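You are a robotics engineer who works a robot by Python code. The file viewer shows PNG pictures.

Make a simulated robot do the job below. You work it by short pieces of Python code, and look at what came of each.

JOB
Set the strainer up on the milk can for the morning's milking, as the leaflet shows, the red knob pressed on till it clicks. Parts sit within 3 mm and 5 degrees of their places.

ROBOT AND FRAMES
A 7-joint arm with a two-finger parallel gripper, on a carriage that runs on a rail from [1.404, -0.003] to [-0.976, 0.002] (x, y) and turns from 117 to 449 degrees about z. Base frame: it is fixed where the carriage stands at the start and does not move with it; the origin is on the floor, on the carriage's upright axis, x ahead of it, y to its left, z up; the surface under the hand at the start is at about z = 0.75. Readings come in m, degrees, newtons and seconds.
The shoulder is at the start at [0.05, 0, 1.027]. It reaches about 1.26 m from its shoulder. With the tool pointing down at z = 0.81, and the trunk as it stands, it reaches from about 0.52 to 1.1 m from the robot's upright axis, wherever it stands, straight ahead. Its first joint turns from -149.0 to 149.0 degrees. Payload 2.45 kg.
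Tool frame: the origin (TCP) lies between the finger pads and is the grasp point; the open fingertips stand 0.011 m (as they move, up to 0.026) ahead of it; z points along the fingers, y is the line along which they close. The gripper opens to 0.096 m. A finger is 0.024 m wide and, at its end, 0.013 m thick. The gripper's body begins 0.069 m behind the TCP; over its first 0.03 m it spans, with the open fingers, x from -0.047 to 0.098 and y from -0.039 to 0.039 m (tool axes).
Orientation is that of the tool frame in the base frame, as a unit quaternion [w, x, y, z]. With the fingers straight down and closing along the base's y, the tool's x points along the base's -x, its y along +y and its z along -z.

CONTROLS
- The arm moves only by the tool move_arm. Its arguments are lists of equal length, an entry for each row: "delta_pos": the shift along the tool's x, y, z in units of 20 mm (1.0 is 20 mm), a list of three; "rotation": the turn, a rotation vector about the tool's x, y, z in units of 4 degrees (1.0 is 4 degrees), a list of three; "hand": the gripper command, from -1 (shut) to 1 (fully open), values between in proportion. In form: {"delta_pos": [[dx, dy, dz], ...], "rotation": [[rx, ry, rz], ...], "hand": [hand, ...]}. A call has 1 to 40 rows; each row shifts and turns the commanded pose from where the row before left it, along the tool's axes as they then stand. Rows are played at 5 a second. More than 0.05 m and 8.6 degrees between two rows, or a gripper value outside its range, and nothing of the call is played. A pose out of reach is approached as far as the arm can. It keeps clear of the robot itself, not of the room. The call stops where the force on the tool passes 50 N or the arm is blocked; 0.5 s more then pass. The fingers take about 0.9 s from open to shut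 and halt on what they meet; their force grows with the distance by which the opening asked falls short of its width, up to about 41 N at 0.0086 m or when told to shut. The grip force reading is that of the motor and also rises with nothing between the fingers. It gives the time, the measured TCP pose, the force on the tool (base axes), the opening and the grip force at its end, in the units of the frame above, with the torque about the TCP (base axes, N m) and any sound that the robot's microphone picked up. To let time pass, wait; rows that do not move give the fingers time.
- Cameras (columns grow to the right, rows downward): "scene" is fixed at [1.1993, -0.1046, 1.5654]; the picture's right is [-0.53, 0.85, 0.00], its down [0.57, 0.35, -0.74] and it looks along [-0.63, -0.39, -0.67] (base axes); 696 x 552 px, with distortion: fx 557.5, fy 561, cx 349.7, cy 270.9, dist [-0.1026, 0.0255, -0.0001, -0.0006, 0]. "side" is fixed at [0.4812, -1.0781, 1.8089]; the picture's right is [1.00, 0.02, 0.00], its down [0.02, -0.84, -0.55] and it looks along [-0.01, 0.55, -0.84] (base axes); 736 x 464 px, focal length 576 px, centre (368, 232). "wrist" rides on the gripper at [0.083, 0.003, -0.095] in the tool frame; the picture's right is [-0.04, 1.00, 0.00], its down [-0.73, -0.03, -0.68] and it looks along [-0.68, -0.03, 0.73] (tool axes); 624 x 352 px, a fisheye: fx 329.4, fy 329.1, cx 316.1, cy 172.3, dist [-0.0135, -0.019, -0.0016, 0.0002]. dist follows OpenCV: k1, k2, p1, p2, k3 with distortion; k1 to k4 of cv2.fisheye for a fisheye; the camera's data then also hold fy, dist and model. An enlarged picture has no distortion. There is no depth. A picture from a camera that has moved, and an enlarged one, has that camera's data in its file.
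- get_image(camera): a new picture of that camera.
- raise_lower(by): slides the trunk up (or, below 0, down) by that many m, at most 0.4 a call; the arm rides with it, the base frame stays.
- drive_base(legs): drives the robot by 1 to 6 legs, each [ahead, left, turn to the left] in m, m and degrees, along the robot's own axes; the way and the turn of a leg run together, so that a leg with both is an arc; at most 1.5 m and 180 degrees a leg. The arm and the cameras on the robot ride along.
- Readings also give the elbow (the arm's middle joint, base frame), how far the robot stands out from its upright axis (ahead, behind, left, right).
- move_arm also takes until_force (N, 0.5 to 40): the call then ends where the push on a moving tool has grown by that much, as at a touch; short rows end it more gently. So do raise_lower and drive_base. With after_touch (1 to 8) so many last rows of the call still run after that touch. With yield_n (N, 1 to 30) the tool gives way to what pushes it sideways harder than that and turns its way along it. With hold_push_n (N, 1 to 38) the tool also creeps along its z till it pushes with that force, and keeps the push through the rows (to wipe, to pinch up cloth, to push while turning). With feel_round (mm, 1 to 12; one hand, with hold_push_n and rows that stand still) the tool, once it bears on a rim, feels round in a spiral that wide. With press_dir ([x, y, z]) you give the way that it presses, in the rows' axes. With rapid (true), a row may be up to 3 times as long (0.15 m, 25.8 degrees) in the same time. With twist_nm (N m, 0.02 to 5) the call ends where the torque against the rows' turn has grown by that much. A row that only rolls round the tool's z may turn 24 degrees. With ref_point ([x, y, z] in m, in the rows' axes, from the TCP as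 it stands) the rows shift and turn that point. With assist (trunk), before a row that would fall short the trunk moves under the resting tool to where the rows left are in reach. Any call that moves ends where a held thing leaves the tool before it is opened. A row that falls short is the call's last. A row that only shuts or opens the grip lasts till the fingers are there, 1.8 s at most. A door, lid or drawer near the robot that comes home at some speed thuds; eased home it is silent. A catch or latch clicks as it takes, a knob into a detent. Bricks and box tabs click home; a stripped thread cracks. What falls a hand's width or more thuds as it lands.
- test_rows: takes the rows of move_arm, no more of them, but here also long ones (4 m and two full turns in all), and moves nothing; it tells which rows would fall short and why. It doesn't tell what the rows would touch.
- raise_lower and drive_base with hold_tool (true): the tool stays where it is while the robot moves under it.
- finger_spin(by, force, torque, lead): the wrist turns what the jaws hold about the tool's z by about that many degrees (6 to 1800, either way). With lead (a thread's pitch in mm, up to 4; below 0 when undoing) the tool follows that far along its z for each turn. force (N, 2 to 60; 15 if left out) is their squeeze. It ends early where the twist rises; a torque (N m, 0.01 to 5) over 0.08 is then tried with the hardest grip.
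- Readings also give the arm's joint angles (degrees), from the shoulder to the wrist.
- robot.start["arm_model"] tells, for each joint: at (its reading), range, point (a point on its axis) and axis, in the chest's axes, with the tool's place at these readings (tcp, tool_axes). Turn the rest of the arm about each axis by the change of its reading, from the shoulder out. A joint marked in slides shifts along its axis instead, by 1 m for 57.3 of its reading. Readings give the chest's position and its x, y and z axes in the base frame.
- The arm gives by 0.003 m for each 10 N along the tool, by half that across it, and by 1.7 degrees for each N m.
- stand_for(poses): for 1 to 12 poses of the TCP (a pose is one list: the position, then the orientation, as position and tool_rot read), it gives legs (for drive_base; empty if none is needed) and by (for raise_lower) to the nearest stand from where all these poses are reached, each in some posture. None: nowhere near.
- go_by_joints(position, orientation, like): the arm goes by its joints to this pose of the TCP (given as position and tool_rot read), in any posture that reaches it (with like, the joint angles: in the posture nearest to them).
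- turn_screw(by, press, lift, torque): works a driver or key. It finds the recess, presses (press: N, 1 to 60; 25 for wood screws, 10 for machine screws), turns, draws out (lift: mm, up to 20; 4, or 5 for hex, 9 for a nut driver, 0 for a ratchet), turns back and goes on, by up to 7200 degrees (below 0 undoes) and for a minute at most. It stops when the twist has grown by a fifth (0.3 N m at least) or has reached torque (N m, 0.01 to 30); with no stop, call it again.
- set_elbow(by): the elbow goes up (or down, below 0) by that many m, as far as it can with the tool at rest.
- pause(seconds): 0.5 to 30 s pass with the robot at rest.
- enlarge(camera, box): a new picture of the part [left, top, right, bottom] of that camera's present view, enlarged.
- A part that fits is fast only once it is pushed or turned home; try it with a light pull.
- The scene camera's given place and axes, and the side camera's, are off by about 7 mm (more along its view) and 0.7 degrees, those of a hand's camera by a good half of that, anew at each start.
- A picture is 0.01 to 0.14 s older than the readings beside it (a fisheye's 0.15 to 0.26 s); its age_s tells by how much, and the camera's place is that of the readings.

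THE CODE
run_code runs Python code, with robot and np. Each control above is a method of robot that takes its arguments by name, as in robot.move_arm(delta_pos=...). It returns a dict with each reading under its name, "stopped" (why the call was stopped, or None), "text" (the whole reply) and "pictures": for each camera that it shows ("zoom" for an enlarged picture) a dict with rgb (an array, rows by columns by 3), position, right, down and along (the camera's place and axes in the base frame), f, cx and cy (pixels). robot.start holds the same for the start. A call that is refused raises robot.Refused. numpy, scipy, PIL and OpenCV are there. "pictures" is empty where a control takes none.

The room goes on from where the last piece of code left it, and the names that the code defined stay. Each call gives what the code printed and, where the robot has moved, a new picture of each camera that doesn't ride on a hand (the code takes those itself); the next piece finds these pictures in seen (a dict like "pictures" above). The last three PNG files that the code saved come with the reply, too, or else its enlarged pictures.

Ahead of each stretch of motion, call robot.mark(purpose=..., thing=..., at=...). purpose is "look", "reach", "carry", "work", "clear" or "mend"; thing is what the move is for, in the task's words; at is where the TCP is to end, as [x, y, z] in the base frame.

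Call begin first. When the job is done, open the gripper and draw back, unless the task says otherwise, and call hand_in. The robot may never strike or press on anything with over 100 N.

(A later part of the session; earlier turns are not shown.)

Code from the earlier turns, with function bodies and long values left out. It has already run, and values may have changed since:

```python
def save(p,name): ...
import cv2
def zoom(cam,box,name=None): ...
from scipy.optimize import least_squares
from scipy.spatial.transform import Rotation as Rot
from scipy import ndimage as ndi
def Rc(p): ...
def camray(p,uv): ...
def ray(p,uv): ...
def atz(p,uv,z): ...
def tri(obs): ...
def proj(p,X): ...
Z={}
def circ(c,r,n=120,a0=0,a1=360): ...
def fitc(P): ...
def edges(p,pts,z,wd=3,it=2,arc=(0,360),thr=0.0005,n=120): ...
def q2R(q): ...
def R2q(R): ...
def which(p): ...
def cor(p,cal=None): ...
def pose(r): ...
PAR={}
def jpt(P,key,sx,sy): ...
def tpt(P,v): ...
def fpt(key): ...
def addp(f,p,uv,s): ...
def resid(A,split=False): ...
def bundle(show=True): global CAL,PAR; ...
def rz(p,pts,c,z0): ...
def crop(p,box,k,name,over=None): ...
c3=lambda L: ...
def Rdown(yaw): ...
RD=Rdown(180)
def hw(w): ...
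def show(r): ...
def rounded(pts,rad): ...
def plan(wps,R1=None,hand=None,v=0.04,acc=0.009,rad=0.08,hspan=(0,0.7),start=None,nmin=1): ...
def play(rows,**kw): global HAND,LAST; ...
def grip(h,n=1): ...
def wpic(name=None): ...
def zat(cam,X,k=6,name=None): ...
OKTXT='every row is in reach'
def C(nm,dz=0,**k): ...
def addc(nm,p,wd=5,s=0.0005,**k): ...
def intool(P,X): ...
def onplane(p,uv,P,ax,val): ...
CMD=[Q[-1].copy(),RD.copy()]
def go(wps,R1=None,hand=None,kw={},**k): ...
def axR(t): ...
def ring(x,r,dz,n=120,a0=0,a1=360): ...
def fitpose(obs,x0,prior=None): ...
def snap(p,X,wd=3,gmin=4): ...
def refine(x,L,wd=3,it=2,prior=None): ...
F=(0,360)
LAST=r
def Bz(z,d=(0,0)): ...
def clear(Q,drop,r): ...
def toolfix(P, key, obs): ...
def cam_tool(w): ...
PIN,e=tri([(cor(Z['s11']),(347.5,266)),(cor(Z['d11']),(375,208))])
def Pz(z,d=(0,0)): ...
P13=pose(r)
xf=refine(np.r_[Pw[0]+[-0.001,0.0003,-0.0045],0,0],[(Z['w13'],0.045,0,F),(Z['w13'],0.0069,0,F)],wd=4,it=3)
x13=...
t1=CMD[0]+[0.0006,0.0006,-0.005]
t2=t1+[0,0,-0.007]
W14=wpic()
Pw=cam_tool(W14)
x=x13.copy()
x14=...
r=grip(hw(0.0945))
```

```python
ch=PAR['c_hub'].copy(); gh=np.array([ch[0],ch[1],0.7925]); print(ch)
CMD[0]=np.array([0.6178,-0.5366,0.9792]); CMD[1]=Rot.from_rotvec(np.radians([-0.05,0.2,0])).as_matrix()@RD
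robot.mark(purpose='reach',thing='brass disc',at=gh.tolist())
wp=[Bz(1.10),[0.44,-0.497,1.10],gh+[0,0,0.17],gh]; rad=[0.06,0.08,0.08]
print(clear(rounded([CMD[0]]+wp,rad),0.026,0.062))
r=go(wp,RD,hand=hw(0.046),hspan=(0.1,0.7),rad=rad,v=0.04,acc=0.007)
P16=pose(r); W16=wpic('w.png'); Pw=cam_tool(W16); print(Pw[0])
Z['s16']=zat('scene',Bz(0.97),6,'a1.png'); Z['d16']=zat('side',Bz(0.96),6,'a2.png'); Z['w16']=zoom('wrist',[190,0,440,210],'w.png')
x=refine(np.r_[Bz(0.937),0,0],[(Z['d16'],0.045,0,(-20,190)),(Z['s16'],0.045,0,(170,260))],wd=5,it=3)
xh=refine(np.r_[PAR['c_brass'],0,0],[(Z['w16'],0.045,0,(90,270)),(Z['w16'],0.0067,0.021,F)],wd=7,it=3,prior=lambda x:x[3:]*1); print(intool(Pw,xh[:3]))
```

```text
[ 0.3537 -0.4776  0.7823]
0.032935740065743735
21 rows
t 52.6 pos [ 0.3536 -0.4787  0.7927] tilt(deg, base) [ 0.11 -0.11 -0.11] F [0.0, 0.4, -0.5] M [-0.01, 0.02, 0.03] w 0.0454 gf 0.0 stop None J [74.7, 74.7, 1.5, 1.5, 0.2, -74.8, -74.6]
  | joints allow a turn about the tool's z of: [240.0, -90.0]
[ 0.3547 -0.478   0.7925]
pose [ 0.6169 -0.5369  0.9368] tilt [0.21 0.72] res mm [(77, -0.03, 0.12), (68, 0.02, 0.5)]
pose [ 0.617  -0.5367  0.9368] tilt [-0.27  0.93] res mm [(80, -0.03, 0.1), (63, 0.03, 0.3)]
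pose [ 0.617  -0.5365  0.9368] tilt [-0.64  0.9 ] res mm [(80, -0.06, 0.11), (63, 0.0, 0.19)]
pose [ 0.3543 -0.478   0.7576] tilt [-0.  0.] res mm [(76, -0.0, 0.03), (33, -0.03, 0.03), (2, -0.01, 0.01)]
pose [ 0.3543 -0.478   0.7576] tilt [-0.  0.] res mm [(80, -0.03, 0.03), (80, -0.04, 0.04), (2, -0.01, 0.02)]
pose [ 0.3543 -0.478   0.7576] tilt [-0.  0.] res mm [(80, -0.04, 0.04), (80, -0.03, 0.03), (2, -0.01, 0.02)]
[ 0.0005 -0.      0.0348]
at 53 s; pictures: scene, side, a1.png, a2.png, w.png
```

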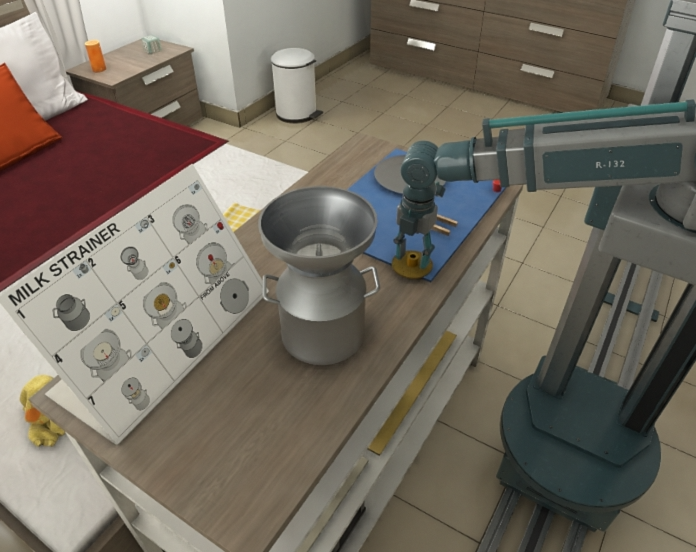

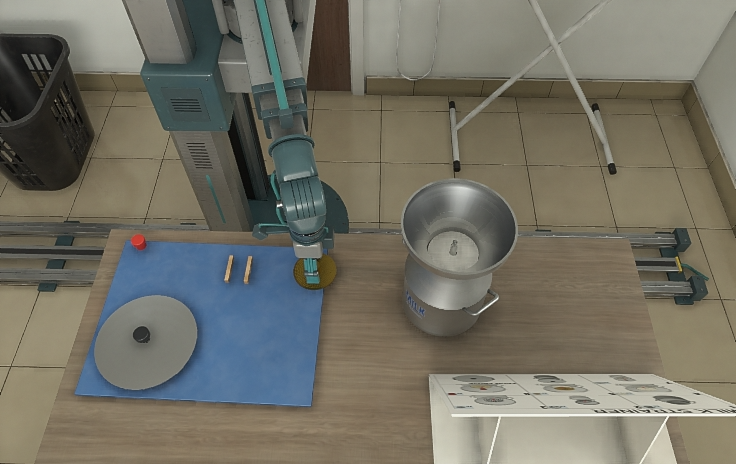

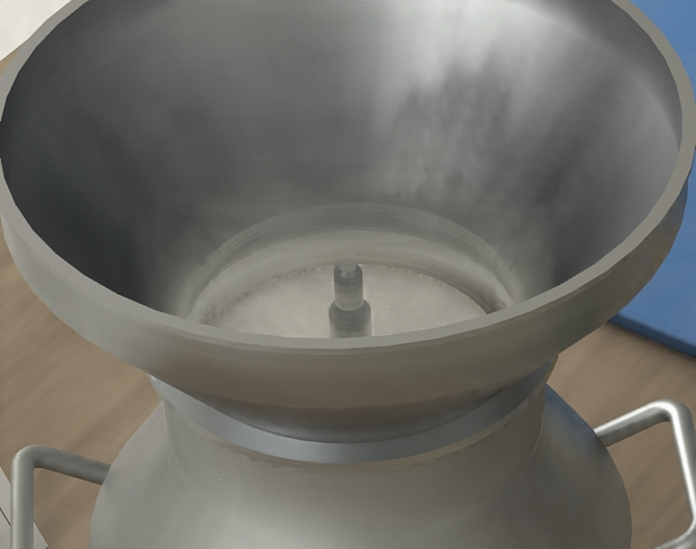

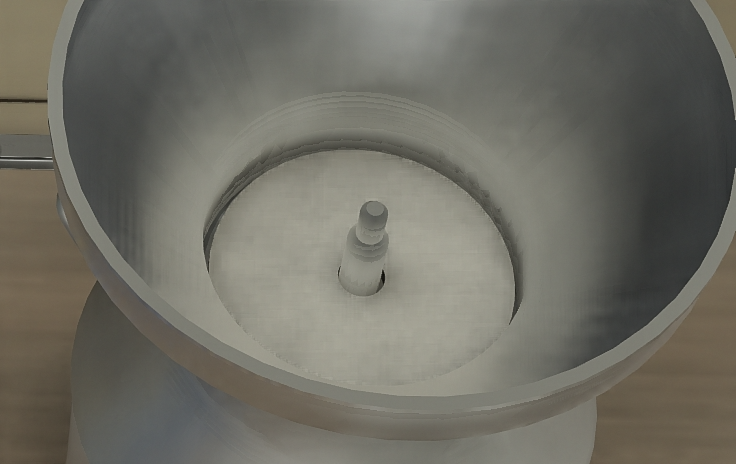

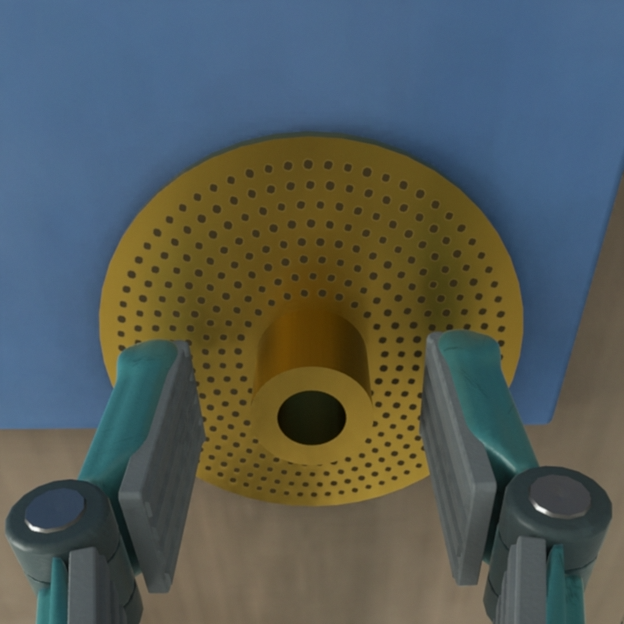

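```python
PIN,e=tri([(cor(Z['s16']),(347.5,266)),(cor(Z['d16']),(374.5,208.5))]); print('pin tip',PIN,e)
r=grip(-1)
assert 0.02<r['gripper_width']<0.026
wp=[gh+[0,0,0.17],[0.435,-0.497,1.115],Pz(1.115),Pz(1.017)]; rad=[0.08,0.08,0.06]
print(clear(rounded([CMD[0]]+wp,rad),0.038,0.046))
robot.mark(purpose='carry',thing='brass disc',at=Pz(0.973).tolist())
r=go(wp,RD,rad=rad,v=0.038,acc=0.007)
P17=pose(r); W17=wpic(); Pw=cam_tool(W17); print(Pw[0])
Z['s17']=zat('scene',Bz(1.0),5,'a1.png'); Z['d17']=zat('side',Bz(1.0),5,'a2.png'); Z['w17']=zoom('wrist',[190,0,440,210],'w.png')
xh=refine(np.r_[Pw[0]+[-0.0005,0,-0.0348],0,0],[(Z['w17'],0.045,0,(90,270)),(Z['w17'],0.0067,0.021,F)],wd=7,it=3); print(intool(Pw,xh[:3]))
x17=refine(xh,[(Z['s17'],0.0449,0,(100,180)),(Z['s17'],0.0449,0,(250,330)),(Z['d17'],0.0449,0,(110,200)),(Z['d17'],0.0449,0,(-50,40))],wd=6,it=3,prior=lambda x:(x[3:]-xh[3:])*0.3)
print(x17[:3]-PIN)
```

```text
pin tip [ 0.6163 -0.5365  0.9732] [np.float64(7.391504240888094e-05), np.float64(7.391504240903379e-05)]
t 53.6 pos [ 0.3537 -0.4787  0.7927] tilt(deg, base) [ 0.11 -0.23 -0.11] F [-0.5, 0.1, -0.4] M [-0.03, -0.02, 0.03] w 0.0236 gf 41.7 stop None J [74.7, 74.7, 1.5, 1.5, 0.2, -74.7, -74.6]
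  | mean force: [0.15, 0.02, 0.26]
  | joints allow a turn about the tool's z of: [240.0, -90.0]
0.04327442674009063
21 rows
t 58.4 pos [ 0.616  -0.5362  1.0162] tilt(deg, base) [ 0.11 -0.11 -0.11] F [-0.5, -0.2, 0.0] M [-0.01, 0.02, 0.02] w 0.0236 gf 40.6 stop None J [53.8, 97.7, 6.1, 6.1, 0.2, -97.7, -53.6]
  | joints allow a turn about the tool's z of: [220.0, -110.0]
[ 0.617  -0.5352  1.019 ]
pose [ 0.6163 -0.5355  0.9879] tilt [-0.33 -0.9 ] res mm [(77, -0.06, 0.09), (28, -0.1, 0.1)]
pose [ 0.6163 -0.5355  0.9877] tilt [-0.2   0.04] res mm [(80, -0.06, 0.08), (80, -0.02, 0.03)]
pose [ 0.6163 -0.5355  0.9877] tilt [-0.2   0.09] res mm [(80, -0.05, 0.07), (80, -0.04, 0.04)]
[ 0.0007 -0.0003  0.0313]
pose [ 0.6154 -0.5369  0.9866] tilt [-0.12  0.09] res mm [(80, -0.02, 0.05), (78, -0.04, 0.05), (80, -0.03, 0.08), (80, -0.03, 0.05), (2, 0.2, 0.2)]
pose [ 0.6154 -0.5369  0.9866] tilt [-0.12  0.1 ] res mm [(80, -0.01, 0.01), (79, -0.0, 0.08), (80, -0.01, 0.09), (80, -0.01, 0.08), (2, 0.22, 0.22)]
pose [ 0.6154 -0.5369  0.9866] tilt [-0.13  0.1 ] res mm [(80, 0.0, 0.0), (79, -0.0, 0.08), (80, -0.0, 0.09), (80, -0.0, 0.08), (2, 0.2, 0.2)]
[-0.0009 -0.0004  0.0134]
at 58 s; pictures: scene, side, a1.png, a2.png, w.png
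```

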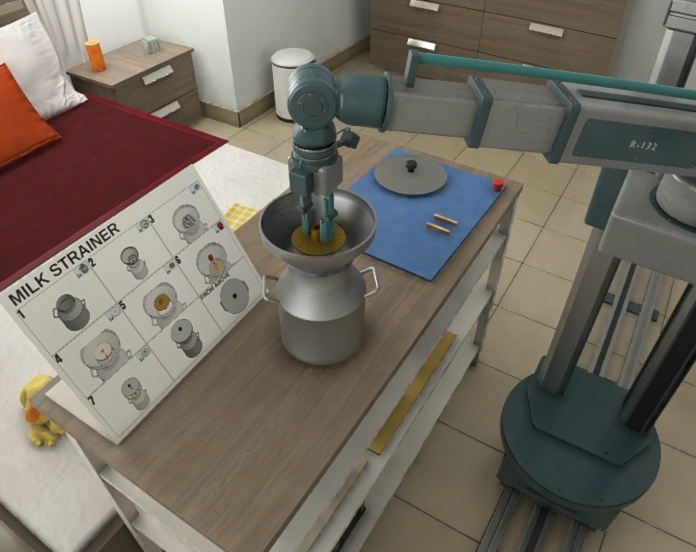

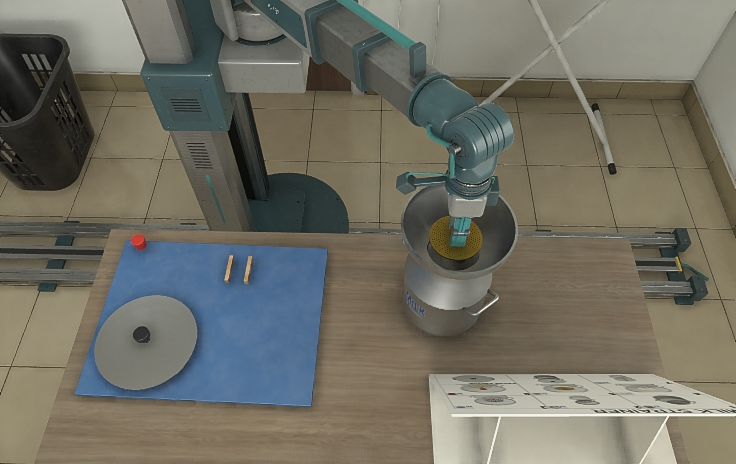

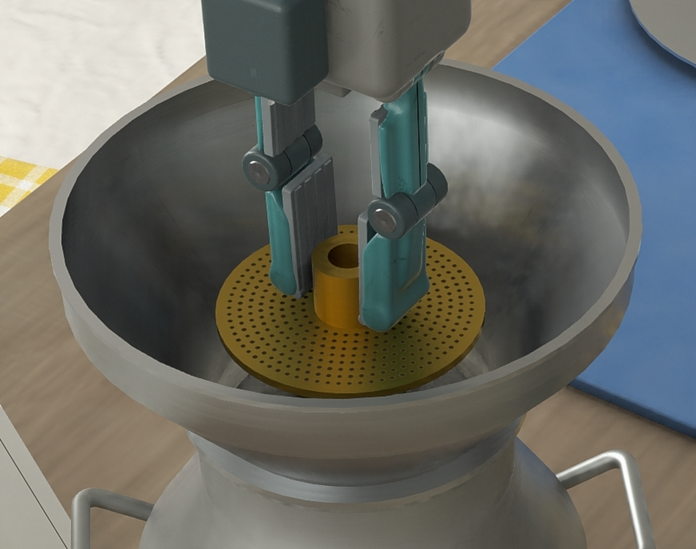

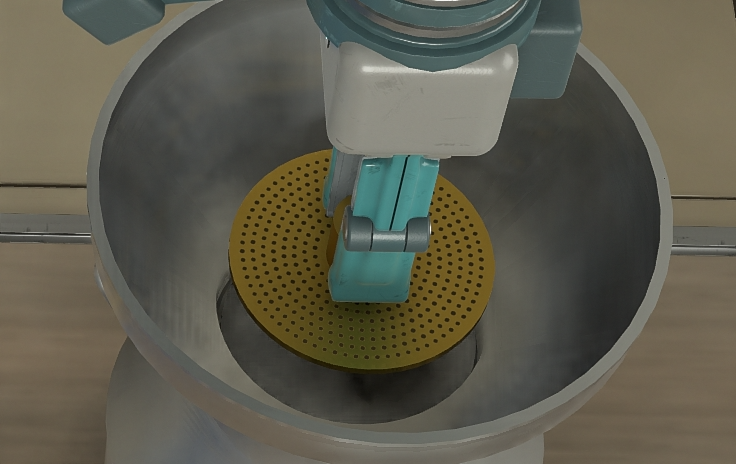

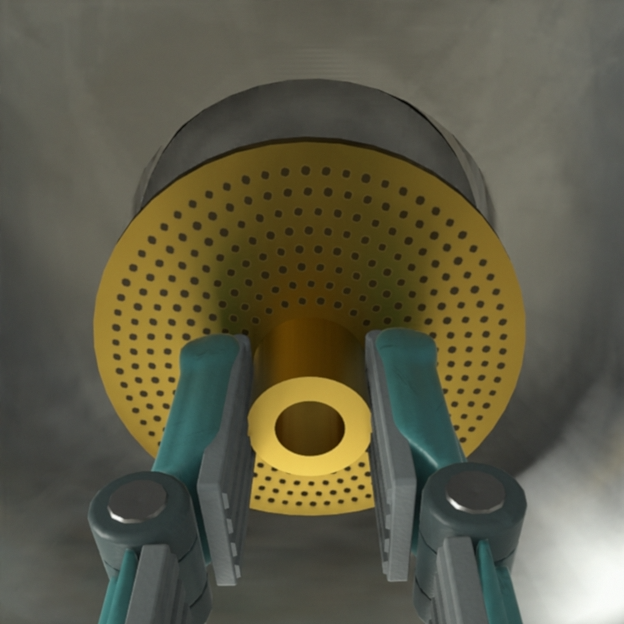

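```python
t1=CMD[0]+[0.0007,0.0005,-0.008]; t2=t1+[0,0,-0.040]
robot.mark(purpose='carry',thing='brass disc',at=t2.tolist())
r=go([t1,t2],RD,v=0.005,acc=0.0017,rad=0.003,kw=dict(until_force=4))
P18=pose(r); W18=wpic(); Pw=cam_tool(W18); print(Pw[0])
Z['s18']=zat('scene',Bz(0.98),5,'a1.png'); Z['d18']=zat('side',Bz(0.98),5,'a2.png'); Z['w18']=zoom('wrist',[190,0,440,210],'w.png')
x18=refine(np.r_[Pz(x17[2]+P18[0][2]-P17[0][2]),0,0],[(Z['s18'],0.0449,0,(160,190)),(Z['s18'],0.0449,0,(245,275)),(Z['d18'],0.0449,0,(110,180)),(Z['d18'],0.0449,0,(-20,40))],wd=6,it=3,prior=lambda x:x[3:]*0.3)
```

```text
13 rows
t 61.9 pos [ 0.6166 -0.5356  0.9707] tilt(deg, base) [ 0.11 -0.23 -0.11] F [-0.6, 0.3, -0.3] M [0.02, -0.03, -0.01] w 0.0236 gf 40.9 stop stopped in row 13: the force on the tool changed by as much as was asked; the commanded pose now lies on the row's line, as far along as the tool got J [53.7, 93.7, 5.9, 5.9, 0.2, -93.7, -53.6]
  | joints allow a turn about the tool's z of: [220.0, -110.0]
  | stopped in row 13: the force on the tool changed by as much as was asked; the commanded pose now lies on the row's line, as far along as the tool got
[ 0.6177 -0.5351  0.9728]
pose [ 0.6162 -0.5362  0.9403] tilt [0.02 0.13] res mm [(64, -0.01, 0.05), (63, -0.06, 0.07), (80, -0.04, 0.05), (80, -0.0, 0.05), (2, 0.39, 0.39)]
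pose [ 0.6162 -0.5362  0.9403] tilt [0.01 0.08] res mm [(64, 0.01, 0.02), (63, -0.01, 0.12), (80, -0.01, 0.07), (80, -0.01, 0.02), (2, 0.24, 0.24)]
pose [ 0.6162 -0.5362  0.9403] tilt [0.01 0.09] res mm [(64, -0.0, 0.0), (63, -0.01, 0.11), (80, -0.0, 0.08), (80, -0.01, 0.01), (2, 0.26, 0.26)]
at 62 s; pictures: scene, side, a1.png, a2.png, w.png
```

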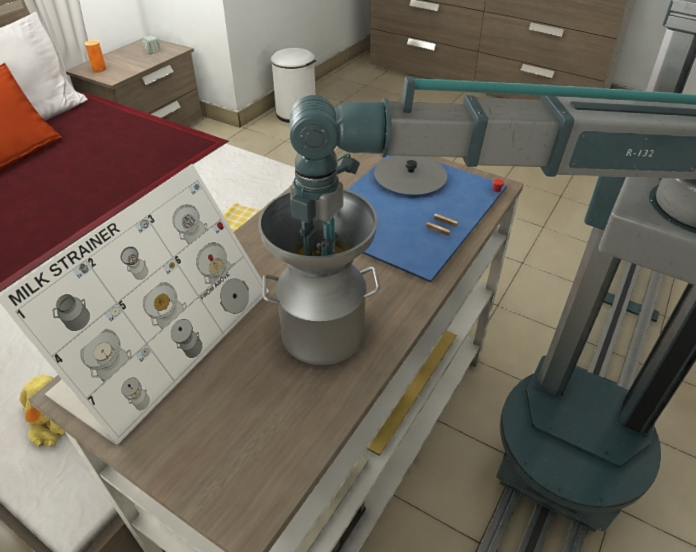

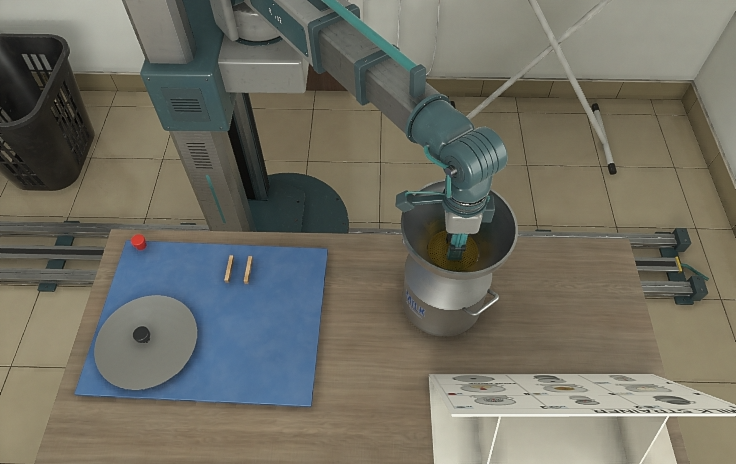

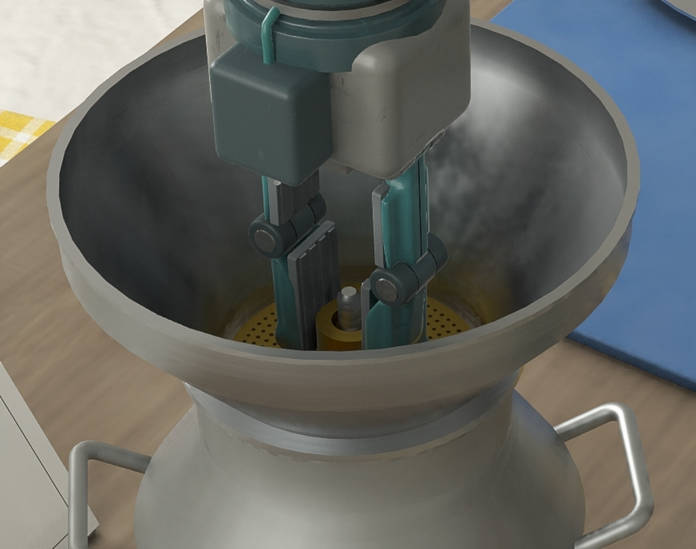

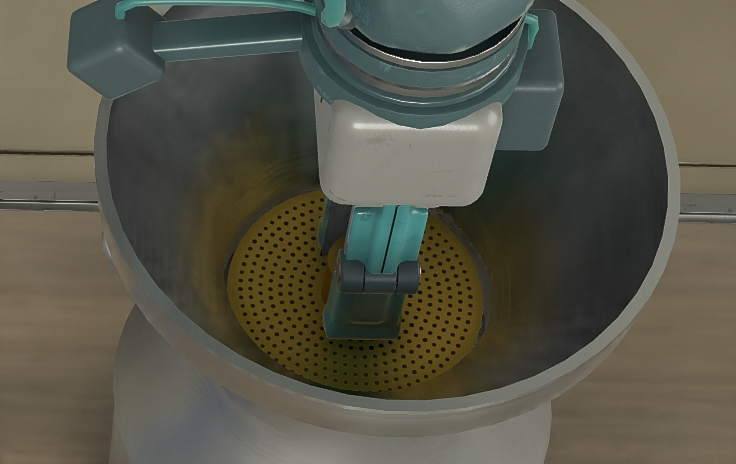

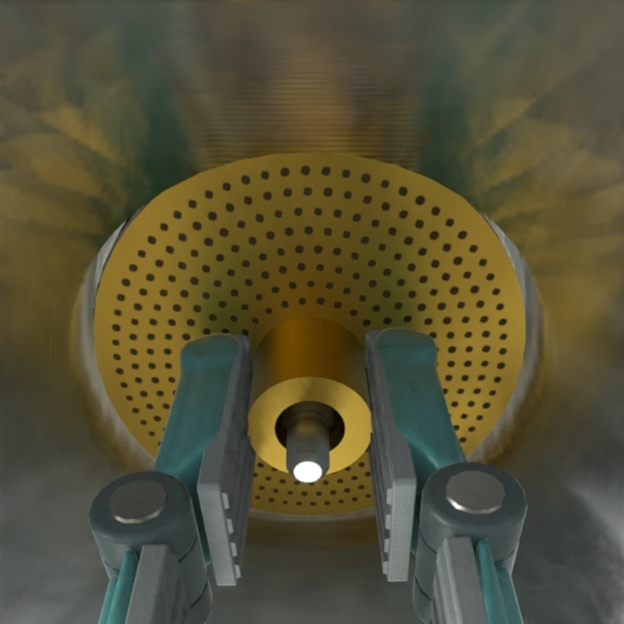

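```python
zs=zat('scene',[-0.0246,-0.4225,0.77],6); zd=zat('side',[-0.0246,-0.4225,0.77],6)
def redmask(p):
    a=p['rgb'].astype(float); return (a[...,0]>1.8*a[...,1])&(a[...,0]>1.8*a[...,2])&(a[...,0]>40)
def cen(p):
    m=redmask(p); lab,n=ndi.label(m); k=np.argmax(np.bincount(lab.ravel())[1:])+1; y,x=np.nonzero(lab==k); return (x.mean(),y.mean())
K,e=tri([(cor(Z['s6']),cen(Z['s6'])),(cor(zd),cen(zd))]); print(K,e)
gk=np.array([K[0],K[1],0.7935])
assert np.linalg.norm(K[:2]-[-0.0246,-0.4225])<0.003
CMD[0]=np.array([0.6168,-0.5359,0.9712]); CMD[1]=Rot.from_rotvec(np.radians([0.08,-0.15,-0.1])).as_matrix()@RD
robot.mark(purpose='clear',thing='brass disc',at=CMD[0].tolist())
r=grip(hw(0.048))
robot.mark(purpose='reach',thing='red knob',at=gk.tolist())
wp=[Bz(1.11),[0.45,-0.522,1.11],[0.18,-0.485,1.01],gk+[0,0,0.11],gk]; rad=[0.07,0.1,0.12,0.075]
print(clear(rounded([CMD[0]]+wp,rad),0.026,0.04))
r=go(wp,RD,rad=rad,v=0.042,acc=0.007)
P19=pose(r); W19=wpic(); Pw=cam_tool(W19); print(Pw[0])
Z['s19']=zat('scene',gk,6,'a1.png'); Z['d19']=zat('side',gk,6,'a2.png'); Z['w19']=zoom('wrist',[230,40,400,200],'w.png')
```

```text
[-0.0244 -0.4221  0.7727] [np.float64(0.00033049292333338365), np.float64(0.00033049292333349754)]
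t 62.6 pos [ 0.6165 -0.5356  0.9707] tilt(deg, base) [ 0.11 -0.23 -0.11] F [0.2, 0.5, -1.3] M [0.0, 0.01, 0.0] w 0.0487 gf 0.0 stop None J [53.7, 93.7, 5.9, 5.9, 0.2, -93.7, -53.6]
  | mean force: [0.14, 0.3, 0.34]
  | joints allow a turn about the tool's z of: [220.0, -110.0]
0.05328946376069221
Traceback (most recent call last):
  File "code38", line 16, in <module>
    r=go(wp,RD,rad=rad,v=0.042,acc=0.007)
  File "code17", line 6, in go
    if t['text']!=OKTXT: raise RuntimeError(t['text'])
                         ^^^^^^^^^^^^^^^^^^^^^^^^^^^^^
RuntimeError: would fall short: row 22, 23, 24, 25 (row 22: the arm would meet the robot's body; short by 0.035 m and 0.0 degrees; no clear posture reaches the last pose from here; it does with the tool turned by [0.0, 30.0, 0.0] degrees about the base axes; with assist the robot looks for a place from which the rows are in reach)
at 63 s; pictures: scene, side, 159_zoom.png, 160_zoom.png
```

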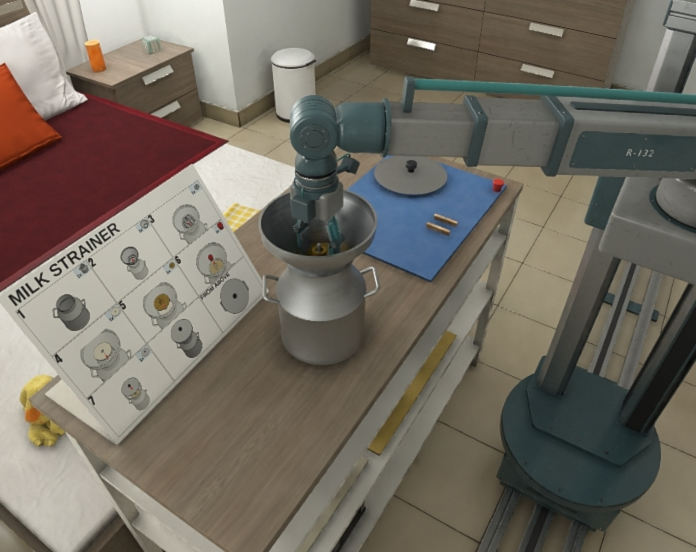

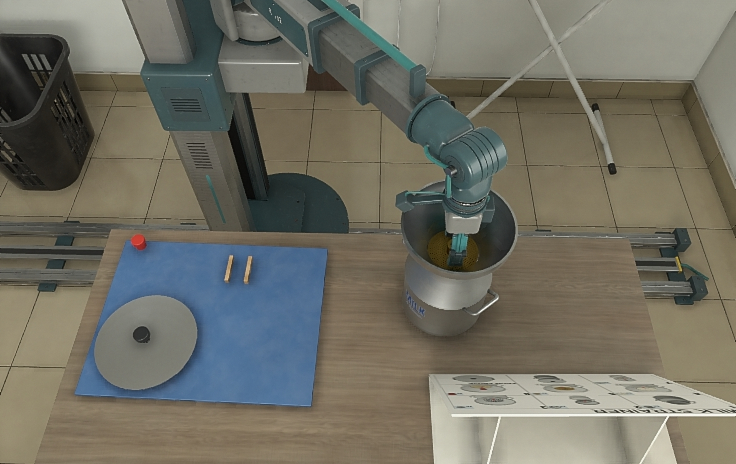

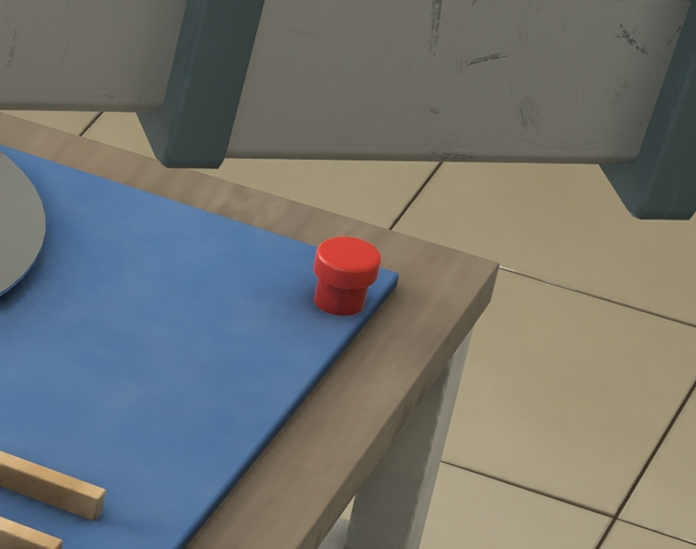

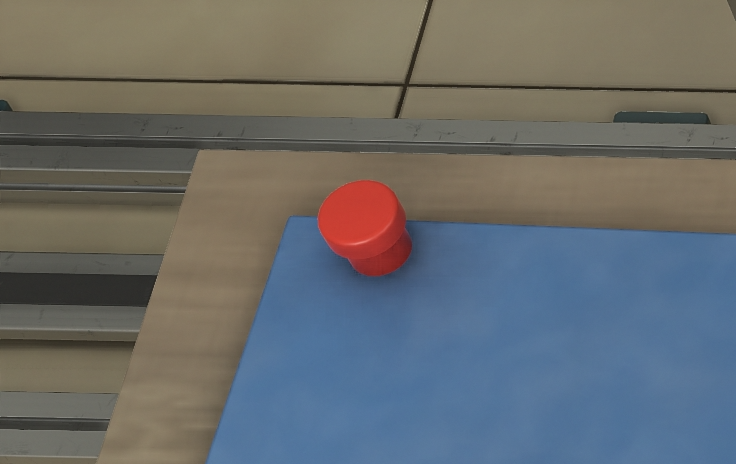

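```python
q=R2q(RD)
poses=[list(map(float,p))+q for p in [gk,gk+[0,0,0.05],gk+[0.03,-0.01,0.11],[0.18,-0.485,1.01],Bz(1.11),Bz(0.99),[0.041,-0.642,0.81]]]
print(robot.stand_for(poses=poses)['text'])
print(robot.stand_for(poses=poses[:1])['text'])
def canreach(p,R=RD):
    rows,Q=plan([Bz(1.11),[0.2,-0.56,1.0],p],R,start=(CMD[0],CMD[1]),v=0.045,acc=0.03)
    return robot.test_rows(**rows)['text']
sh=np.array([0.2213,-0.0013])
for z in [0.7935,0.85,0.9,0.95,1.0]:
    out=[]
    for a in [108,112,116,120,124]:
        p=np.r_[sh+0.487*np.array([np.cos(np.radians(a)),-np.sin(np.radians(a))]),z]
        out.append(canreach(p)==OKTXT)
    print(z,out)
print(LAST['robot x, y, heading'],LAST['chest position'],LAST['stands out'])
```

```text
legs: [[0.0, 0.0, -15.0]]
by: 0.0
legs: [[-0.0697, 0.0007, 0.0]]
by: 0.0
0.7935 [True, True, False, False, False]
0.85 [True, True, False, False, False]
0.9 [True, True, False, False, False]
0.95 [True, True, False, False, False]
1.0 [True, True, False, False, False]
[0.1766, -0.0005, 0.3] [0.1715, -0.0012, 1.1451] [1.443, 1.358, 0.237, 0.588]
at 63 s; pictures: scene, side
```

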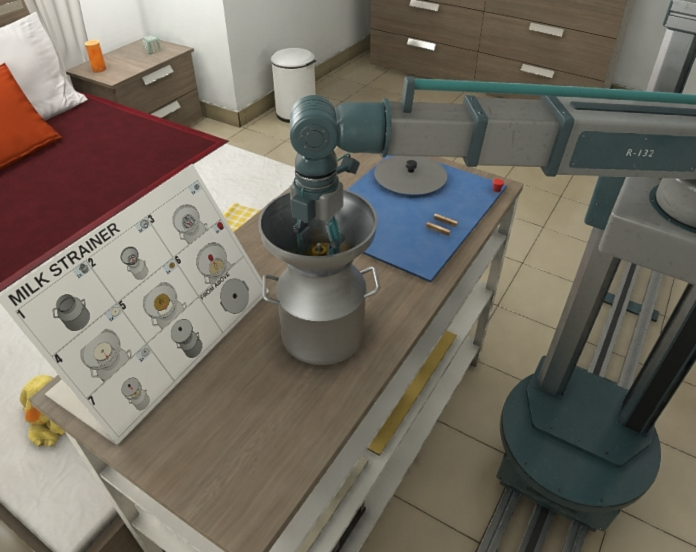

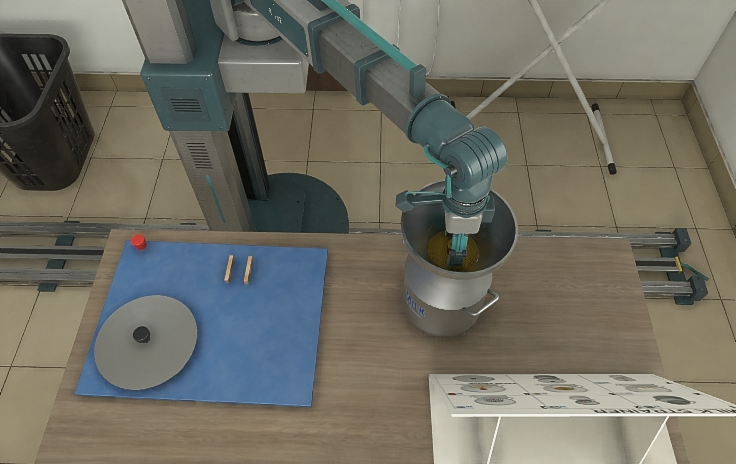

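```python
robot.mark(purpose='reach',thing='red knob',at=gk.tolist())
wp=[Bz(1.11),[0.47,-0.515,1.105],[0.35,-0.475,1.06]]; rad=[0.07,0.08]
print(clear(rounded([CMD[0]]+wp,rad),0.026,0.04))
r=go(wp,RD,rad=rad,v=0.042,acc=0.009)
r=robot.drive_base(legs=[[0,0,-15]]); LAST=r; show(r); print(r['robot x, y, heading'],r['chest position'],r['chest axes'])
P=pose(r); Pw=cam_tool(wpic()); CMD[0]=(P[0]+Pw[0]-[0.001,0.0005,0.0005])/2; CMD[1]=P[1]
RK=Rdown(165)
r=go([gk+[0.0,0,0.12],gk+[0,0,0.03]],RK,rad=0.08,v=0.04,acc=0.008)
P19=pose(r); W19=wpic(); Pw=cam_tool(W19); print(Pw[0])
Z['s19']=zat('scene',gk+[0,0,0.02],6,'a1.png'); Z['d19']=zat('side',gk+[0,0,0.02],6,'a2.png'); Z['w19']=zoom('wrist',[230,20,400,180],'w.png')
```

```text
0.04702518459981464
14 rows
t 65.9 pos [ 0.3514 -0.4769  1.0611] tilt(deg, base) [-0.   -0.23 -0.11] F [-0.5, 0.0, 0.1] M [-0.02, 0.0, 0.0] w 0.0487 gf 0.0 stop None J [75.0, 105.1, 1.4, 1.4, 0.2, -105.1, -74.8]
  | joints allow a turn about the tool's z of: [240.0, -90.0]
t 67.3 pos [ 0.2226 -0.5066  1.0596] tilt(deg, base) [ -0.    -0.23 -14.95] F [-0.4, 0.2, 0.1] M [0.01, 0.01, -0.01] w 0.0487 gf 0.1 stop None J [75.0, 105.0, 1.4, 1.4, 0.2, -105.0, -74.8]
[0.1756, 0.0007, -14.8] [0.1715, -0.0012, 1.1451] [[0.9663, -0.2574, 0.0], [0.2574, 0.9663, 0.0], [0.0, 0.0, 1.0]]
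14 rows
t 70.6 pos [-0.0262 -0.4229  0.8238] tilt(deg, base) [ -0.    -0.23 -15.06] F [-0.4, 0.0, -0.5] M [-0.02, 0.03, 0.01] w 0.0487 gf 0.0 stop None J [106.1, 77.7, 0.8, 0.8, 0.1, -77.8, -106.0]
  | joints allow a turn about the tool's z of: [270.0, -60.0]
[-0.0236 -0.4219  0.8238]
at 71 s; pictures: scene, side, a1.png, a2.png, w.png
```

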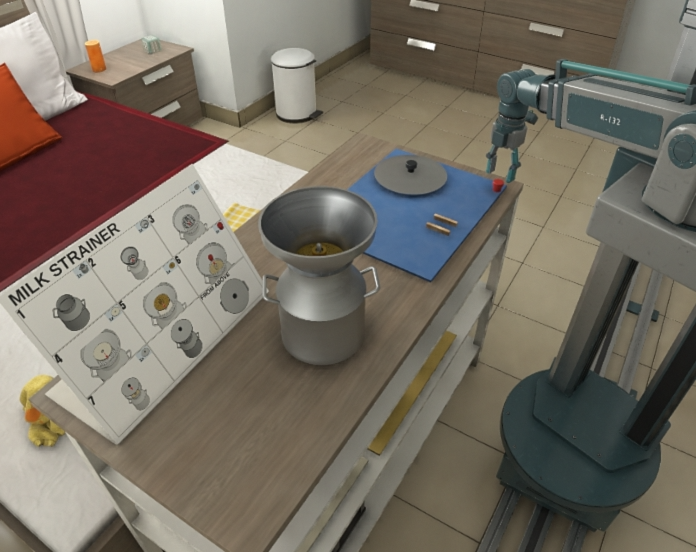

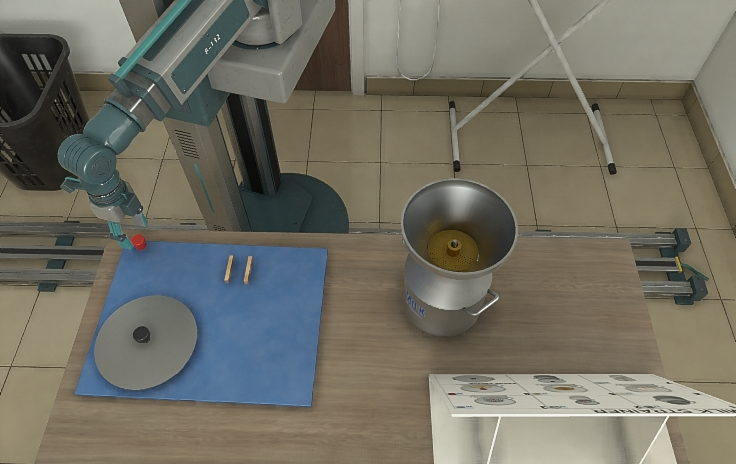

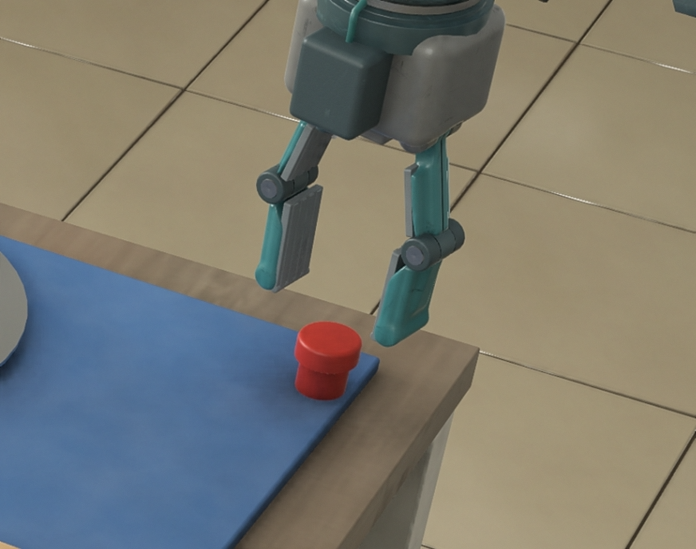

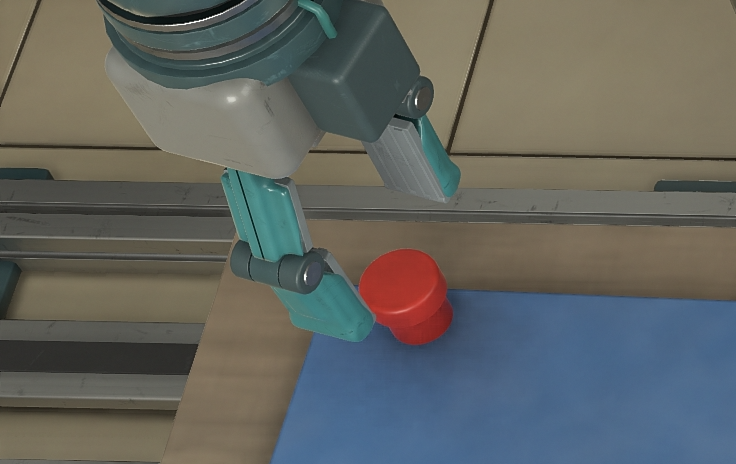

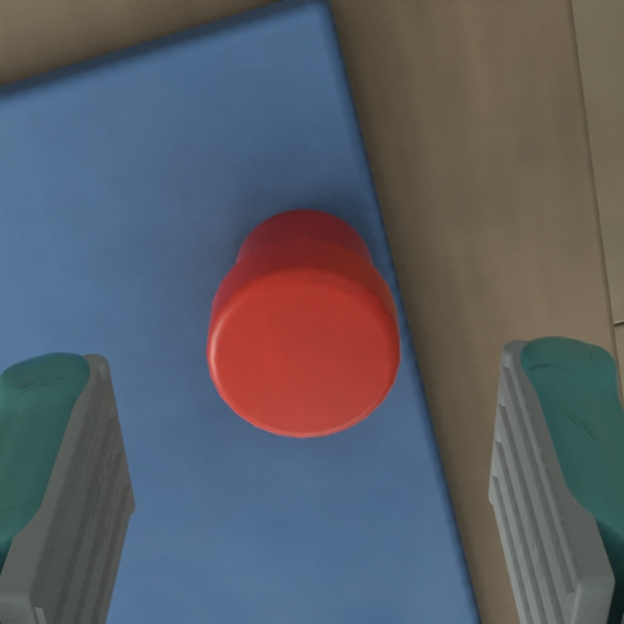

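```python
def rededge(p,step=3):
    a=ndi.gaussian_filter(p['rgb'].astype(float),(0.7,0.7,0)); s=a[...,0]-0.5*(a[...,1]+a[...,2])
    m=(a[...,0]>1.7*a[...,1])&(a[...,0]>1.7*a[...,2])&(a[...,0]>25); m=ndi.binary_opening(m,iterations=1)
    lab,n=ndi.label(m); k=np.argmax(np.bincount(lab.ravel())[1:])+1; m=ndi.binary_fill_holes(lab==k)
    c=max(cv2.findContours(m.astype(np.uint8),cv2.RETR_EXTERNAL,cv2.CHAIN_APPROX_NONE)[0],key=len)[:,0].astype(float)
    v=c-c.mean(0); c+=0.7*v/np.linalg.norm(v,axis=1)[:,None]
    return c[::step]
def ksdf(X,dim):
    r1,r2,h1,h2=dim; r=np.hypot(X[...,0],X[...,1]); z=X[...,2]
    def cyl(R,a,b,f):
        q0=r-R+f;q1=abs(z-(a+b)/2)-(b-a)/2+f
        return np.minimum(np.maximum(q0,q1),0)+np.hypot(np.maximum(q0,0),np.maximum(q1,0))-f
    return np.minimum(cyl(r1,h1,h2,0.001),cyl(r2,0,h1+0.002,0.0002))
def kfit(obs,x0,dim=None,tw=0.0):
    RS=[ray(cor(p),uv) for p,uv in obs]; s=np.linspace(-0.025,0.025,400)
    def f(x,split=False):
        R=axR(x[3:5]); out=[]
        for o,d in RS:
            t=(d@(x[:3]+[0,0,0.013]-o))[:,None]+s; X=(o+d[:,None]*t[...,None]-x[:3])@R
            out.append(ksdf(X,x[5:] if dim is None else dim).min(1))
        out.append(x[3:5]*tw)
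        return out if split else np.concatenate(out)
    r=least_squares(f,x0,loss='cauchy',f_scale=0.0003,x_scale=0.001,diff_step=None)
    print('knob',r.x[:3],'tilt',np.degrees(r.x[3:5]).round(2),r.x[5:],[(len(a),round(float(np.median(abs(a)))*1e3,2)) for a in f(r.x,True)]); return r.x
k0=kfit([(Z['s19'],rededge(Z['s19'])),(zd,rededge(zd))],np.r_[K[:2],0.758,0,0,0.0145,0.011,0.015,0.025],tw=1)
KD=k0[5:]
kw_=kfit([(Z['w19'],rededge(Z['w19']))],k0[:5],KD,tw=1); print('in tool',intool(Pw,kw_[:3]))
PAR['j2']=np.array([PAR['j1'][0]+0.0084,PAR['j1'][1]-0.0013])
T19=toolfix(P19,'j2',[(Z['s19'],-1,-1,(269.5,187)),(Z['s19'],-1,1,(415,255)),(Z['d19'],-1,-1,(312,275)),(Z['d19'],-1,1,(424,97))]); del PAR['j2']
Z['s20']=zat('scene',Bz(0.97),6,'a1.png'); Z['d20']=zat('side',Bz(0.96),6,'a2.png')
```

```text
knob [-0.0242 -0.4224  0.7576] tilt [-0.  0.] [0.0138 0.0107 0.0156 0.026 ] [(74, 0.1), (87, 0.08), (2, 0.01)]
knob [-0.0238 -0.4228  0.7569] tilt [-0. -0.] [] [(199, 0.04), (2, 0.0)]
in tool [ 0.0003 -0.0011  0.0669]
tool at [-0.0244 -0.4216  0.824 ] res 0.0004315645923117506
at 71 s; pictures: a1.png, a2.png
```

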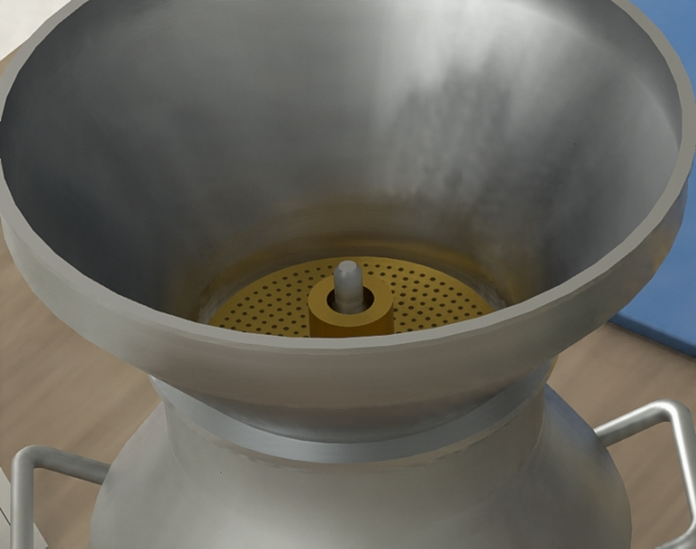

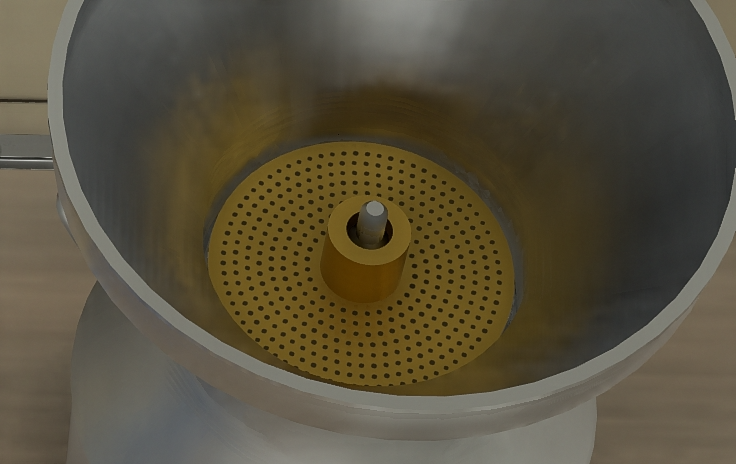

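```python
PIN,e=tri([(cor(Z['s20']),(348,266)),(cor(Z['d20']),(375,208.5))]); print('pin tip',PIN,e)
xhub=refine(np.r_[Pz(0.9403),0,0],[(Z['s20'],0.0449,0,(160,275)),(Z['d20'],0.0449,0,(-20,180)),(Z['d20'],0.0067,0.021,(130,380)),(Z['s20'],0.0067,0.021,(-80,150))],wd=4,it=2)
CMD[0]=T19.copy(); CMD[1]=Rot.from_rotvec(np.radians([0,-0.15,0])).as_matrix()@RK
gk=np.array([k0[0],k0[1],0.793])
robot.mark(purpose='reach',thing='red knob',at=gk.tolist())
r=go([gk],RK,acc=0.005,v=0.012)
assert not r['stopped']
r=grip(-1)
assert 0.024<r['gripper_width']<0.031
RP=Rdown(205)
wp=[gk+[0,0,0.11],[0.18,-0.50,1.02],[0.45,-0.525,1.115],Pz(1.115),Pz(1.015)]; rad=[0.07,0.12,0.1,0.06]
print(clear(rounded([CMD[0]]+wp,rad),0.036,0.03))
robot.mark(purpose='carry',thing='red knob',at=Pz(1.015).tolist())
r=go(wp,RP,rad=rad,v=0.04,acc=0.007)
P21=pose(r); W21=wpic(); Pw=cam_tool(W21); print(Pw[0])
Z['s21']=zat('scene',Bz(0.99),6,'a1.png'); Z['d21']=zat('side',Bz(0.99),6,'a2.png'); Z['w21']=zoom('wrist',[240,30,390,180],'w.png')
```

```text
pin tip [ 0.6163 -0.5364  0.9732] [np.float64(0.00018913914107159587), np.float64(0.0001891391410716144)]
pose [ 0.6162 -0.5362  0.9404] tilt [-0.02 -0.01] res mm [(77, -0.01, 0.04), (80, -0.04, 0.05), (80, -0.04, 0.04), (80, -0.04, 0.04)]
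pose [ 0.6162 -0.5362  0.9404] tilt [-0.02 -0.01] res mm [(77, -0.0, 0.0), (80, -0.07, 0.07), (80, -0.07, 0.07), (80, -0.07, 0.07)]
5 rows
t 72.0 pos [-0.0249 -0.4224  0.7926] tilt(deg, base) [ -0.    -0.23 -15.06] F [-1.0, 1.5, -0.5] M [-0.01, 0.01, -0.01] w 0.0487 gf 0.0 stop None J [106.0, 74.2, 1.0, 1.0, 0.1, -74.3, -105.9]
  | joints allow a turn about the tool's z of: [270.0, -60.0]
t 72.9 pos [-0.0248 -0.4225  0.7925] tilt(deg, base) [ -0.    -0.23 -15.06] F [-0.2, -0.1, -0.8] M [0.0, 0.01, 0.06] w 0.0278 gf 41.3 stop None J [106.0, 74.2, 1.0, 1.0, 0.1, -74.3, -105.9]
  | mean force: [0.21, 0.08, -0.1]
  | joints allow a turn about the tool's z of: [270.0, -60.0]
0.050431785806666074
28 rows
t 79.1 pos [ 0.6146 -0.5381  1.0123] tilt(deg, base) [ 0.    0.12 24.82] F [-0.5, 0.5, -0.7] M [0.01, 0.0, 0.04] w 0.0278 gf 40.3 stop None J [38.0, 97.4, 5.8, 5.8, -0.1, -97.5, -77.7]
  | joints allow a turn about the tool's z of: [250.0, -90.0]
[ 0.6153 -0.538   1.0121]
at 79 s; pictures: scene, side, a1.png, a2.png, w.png
```

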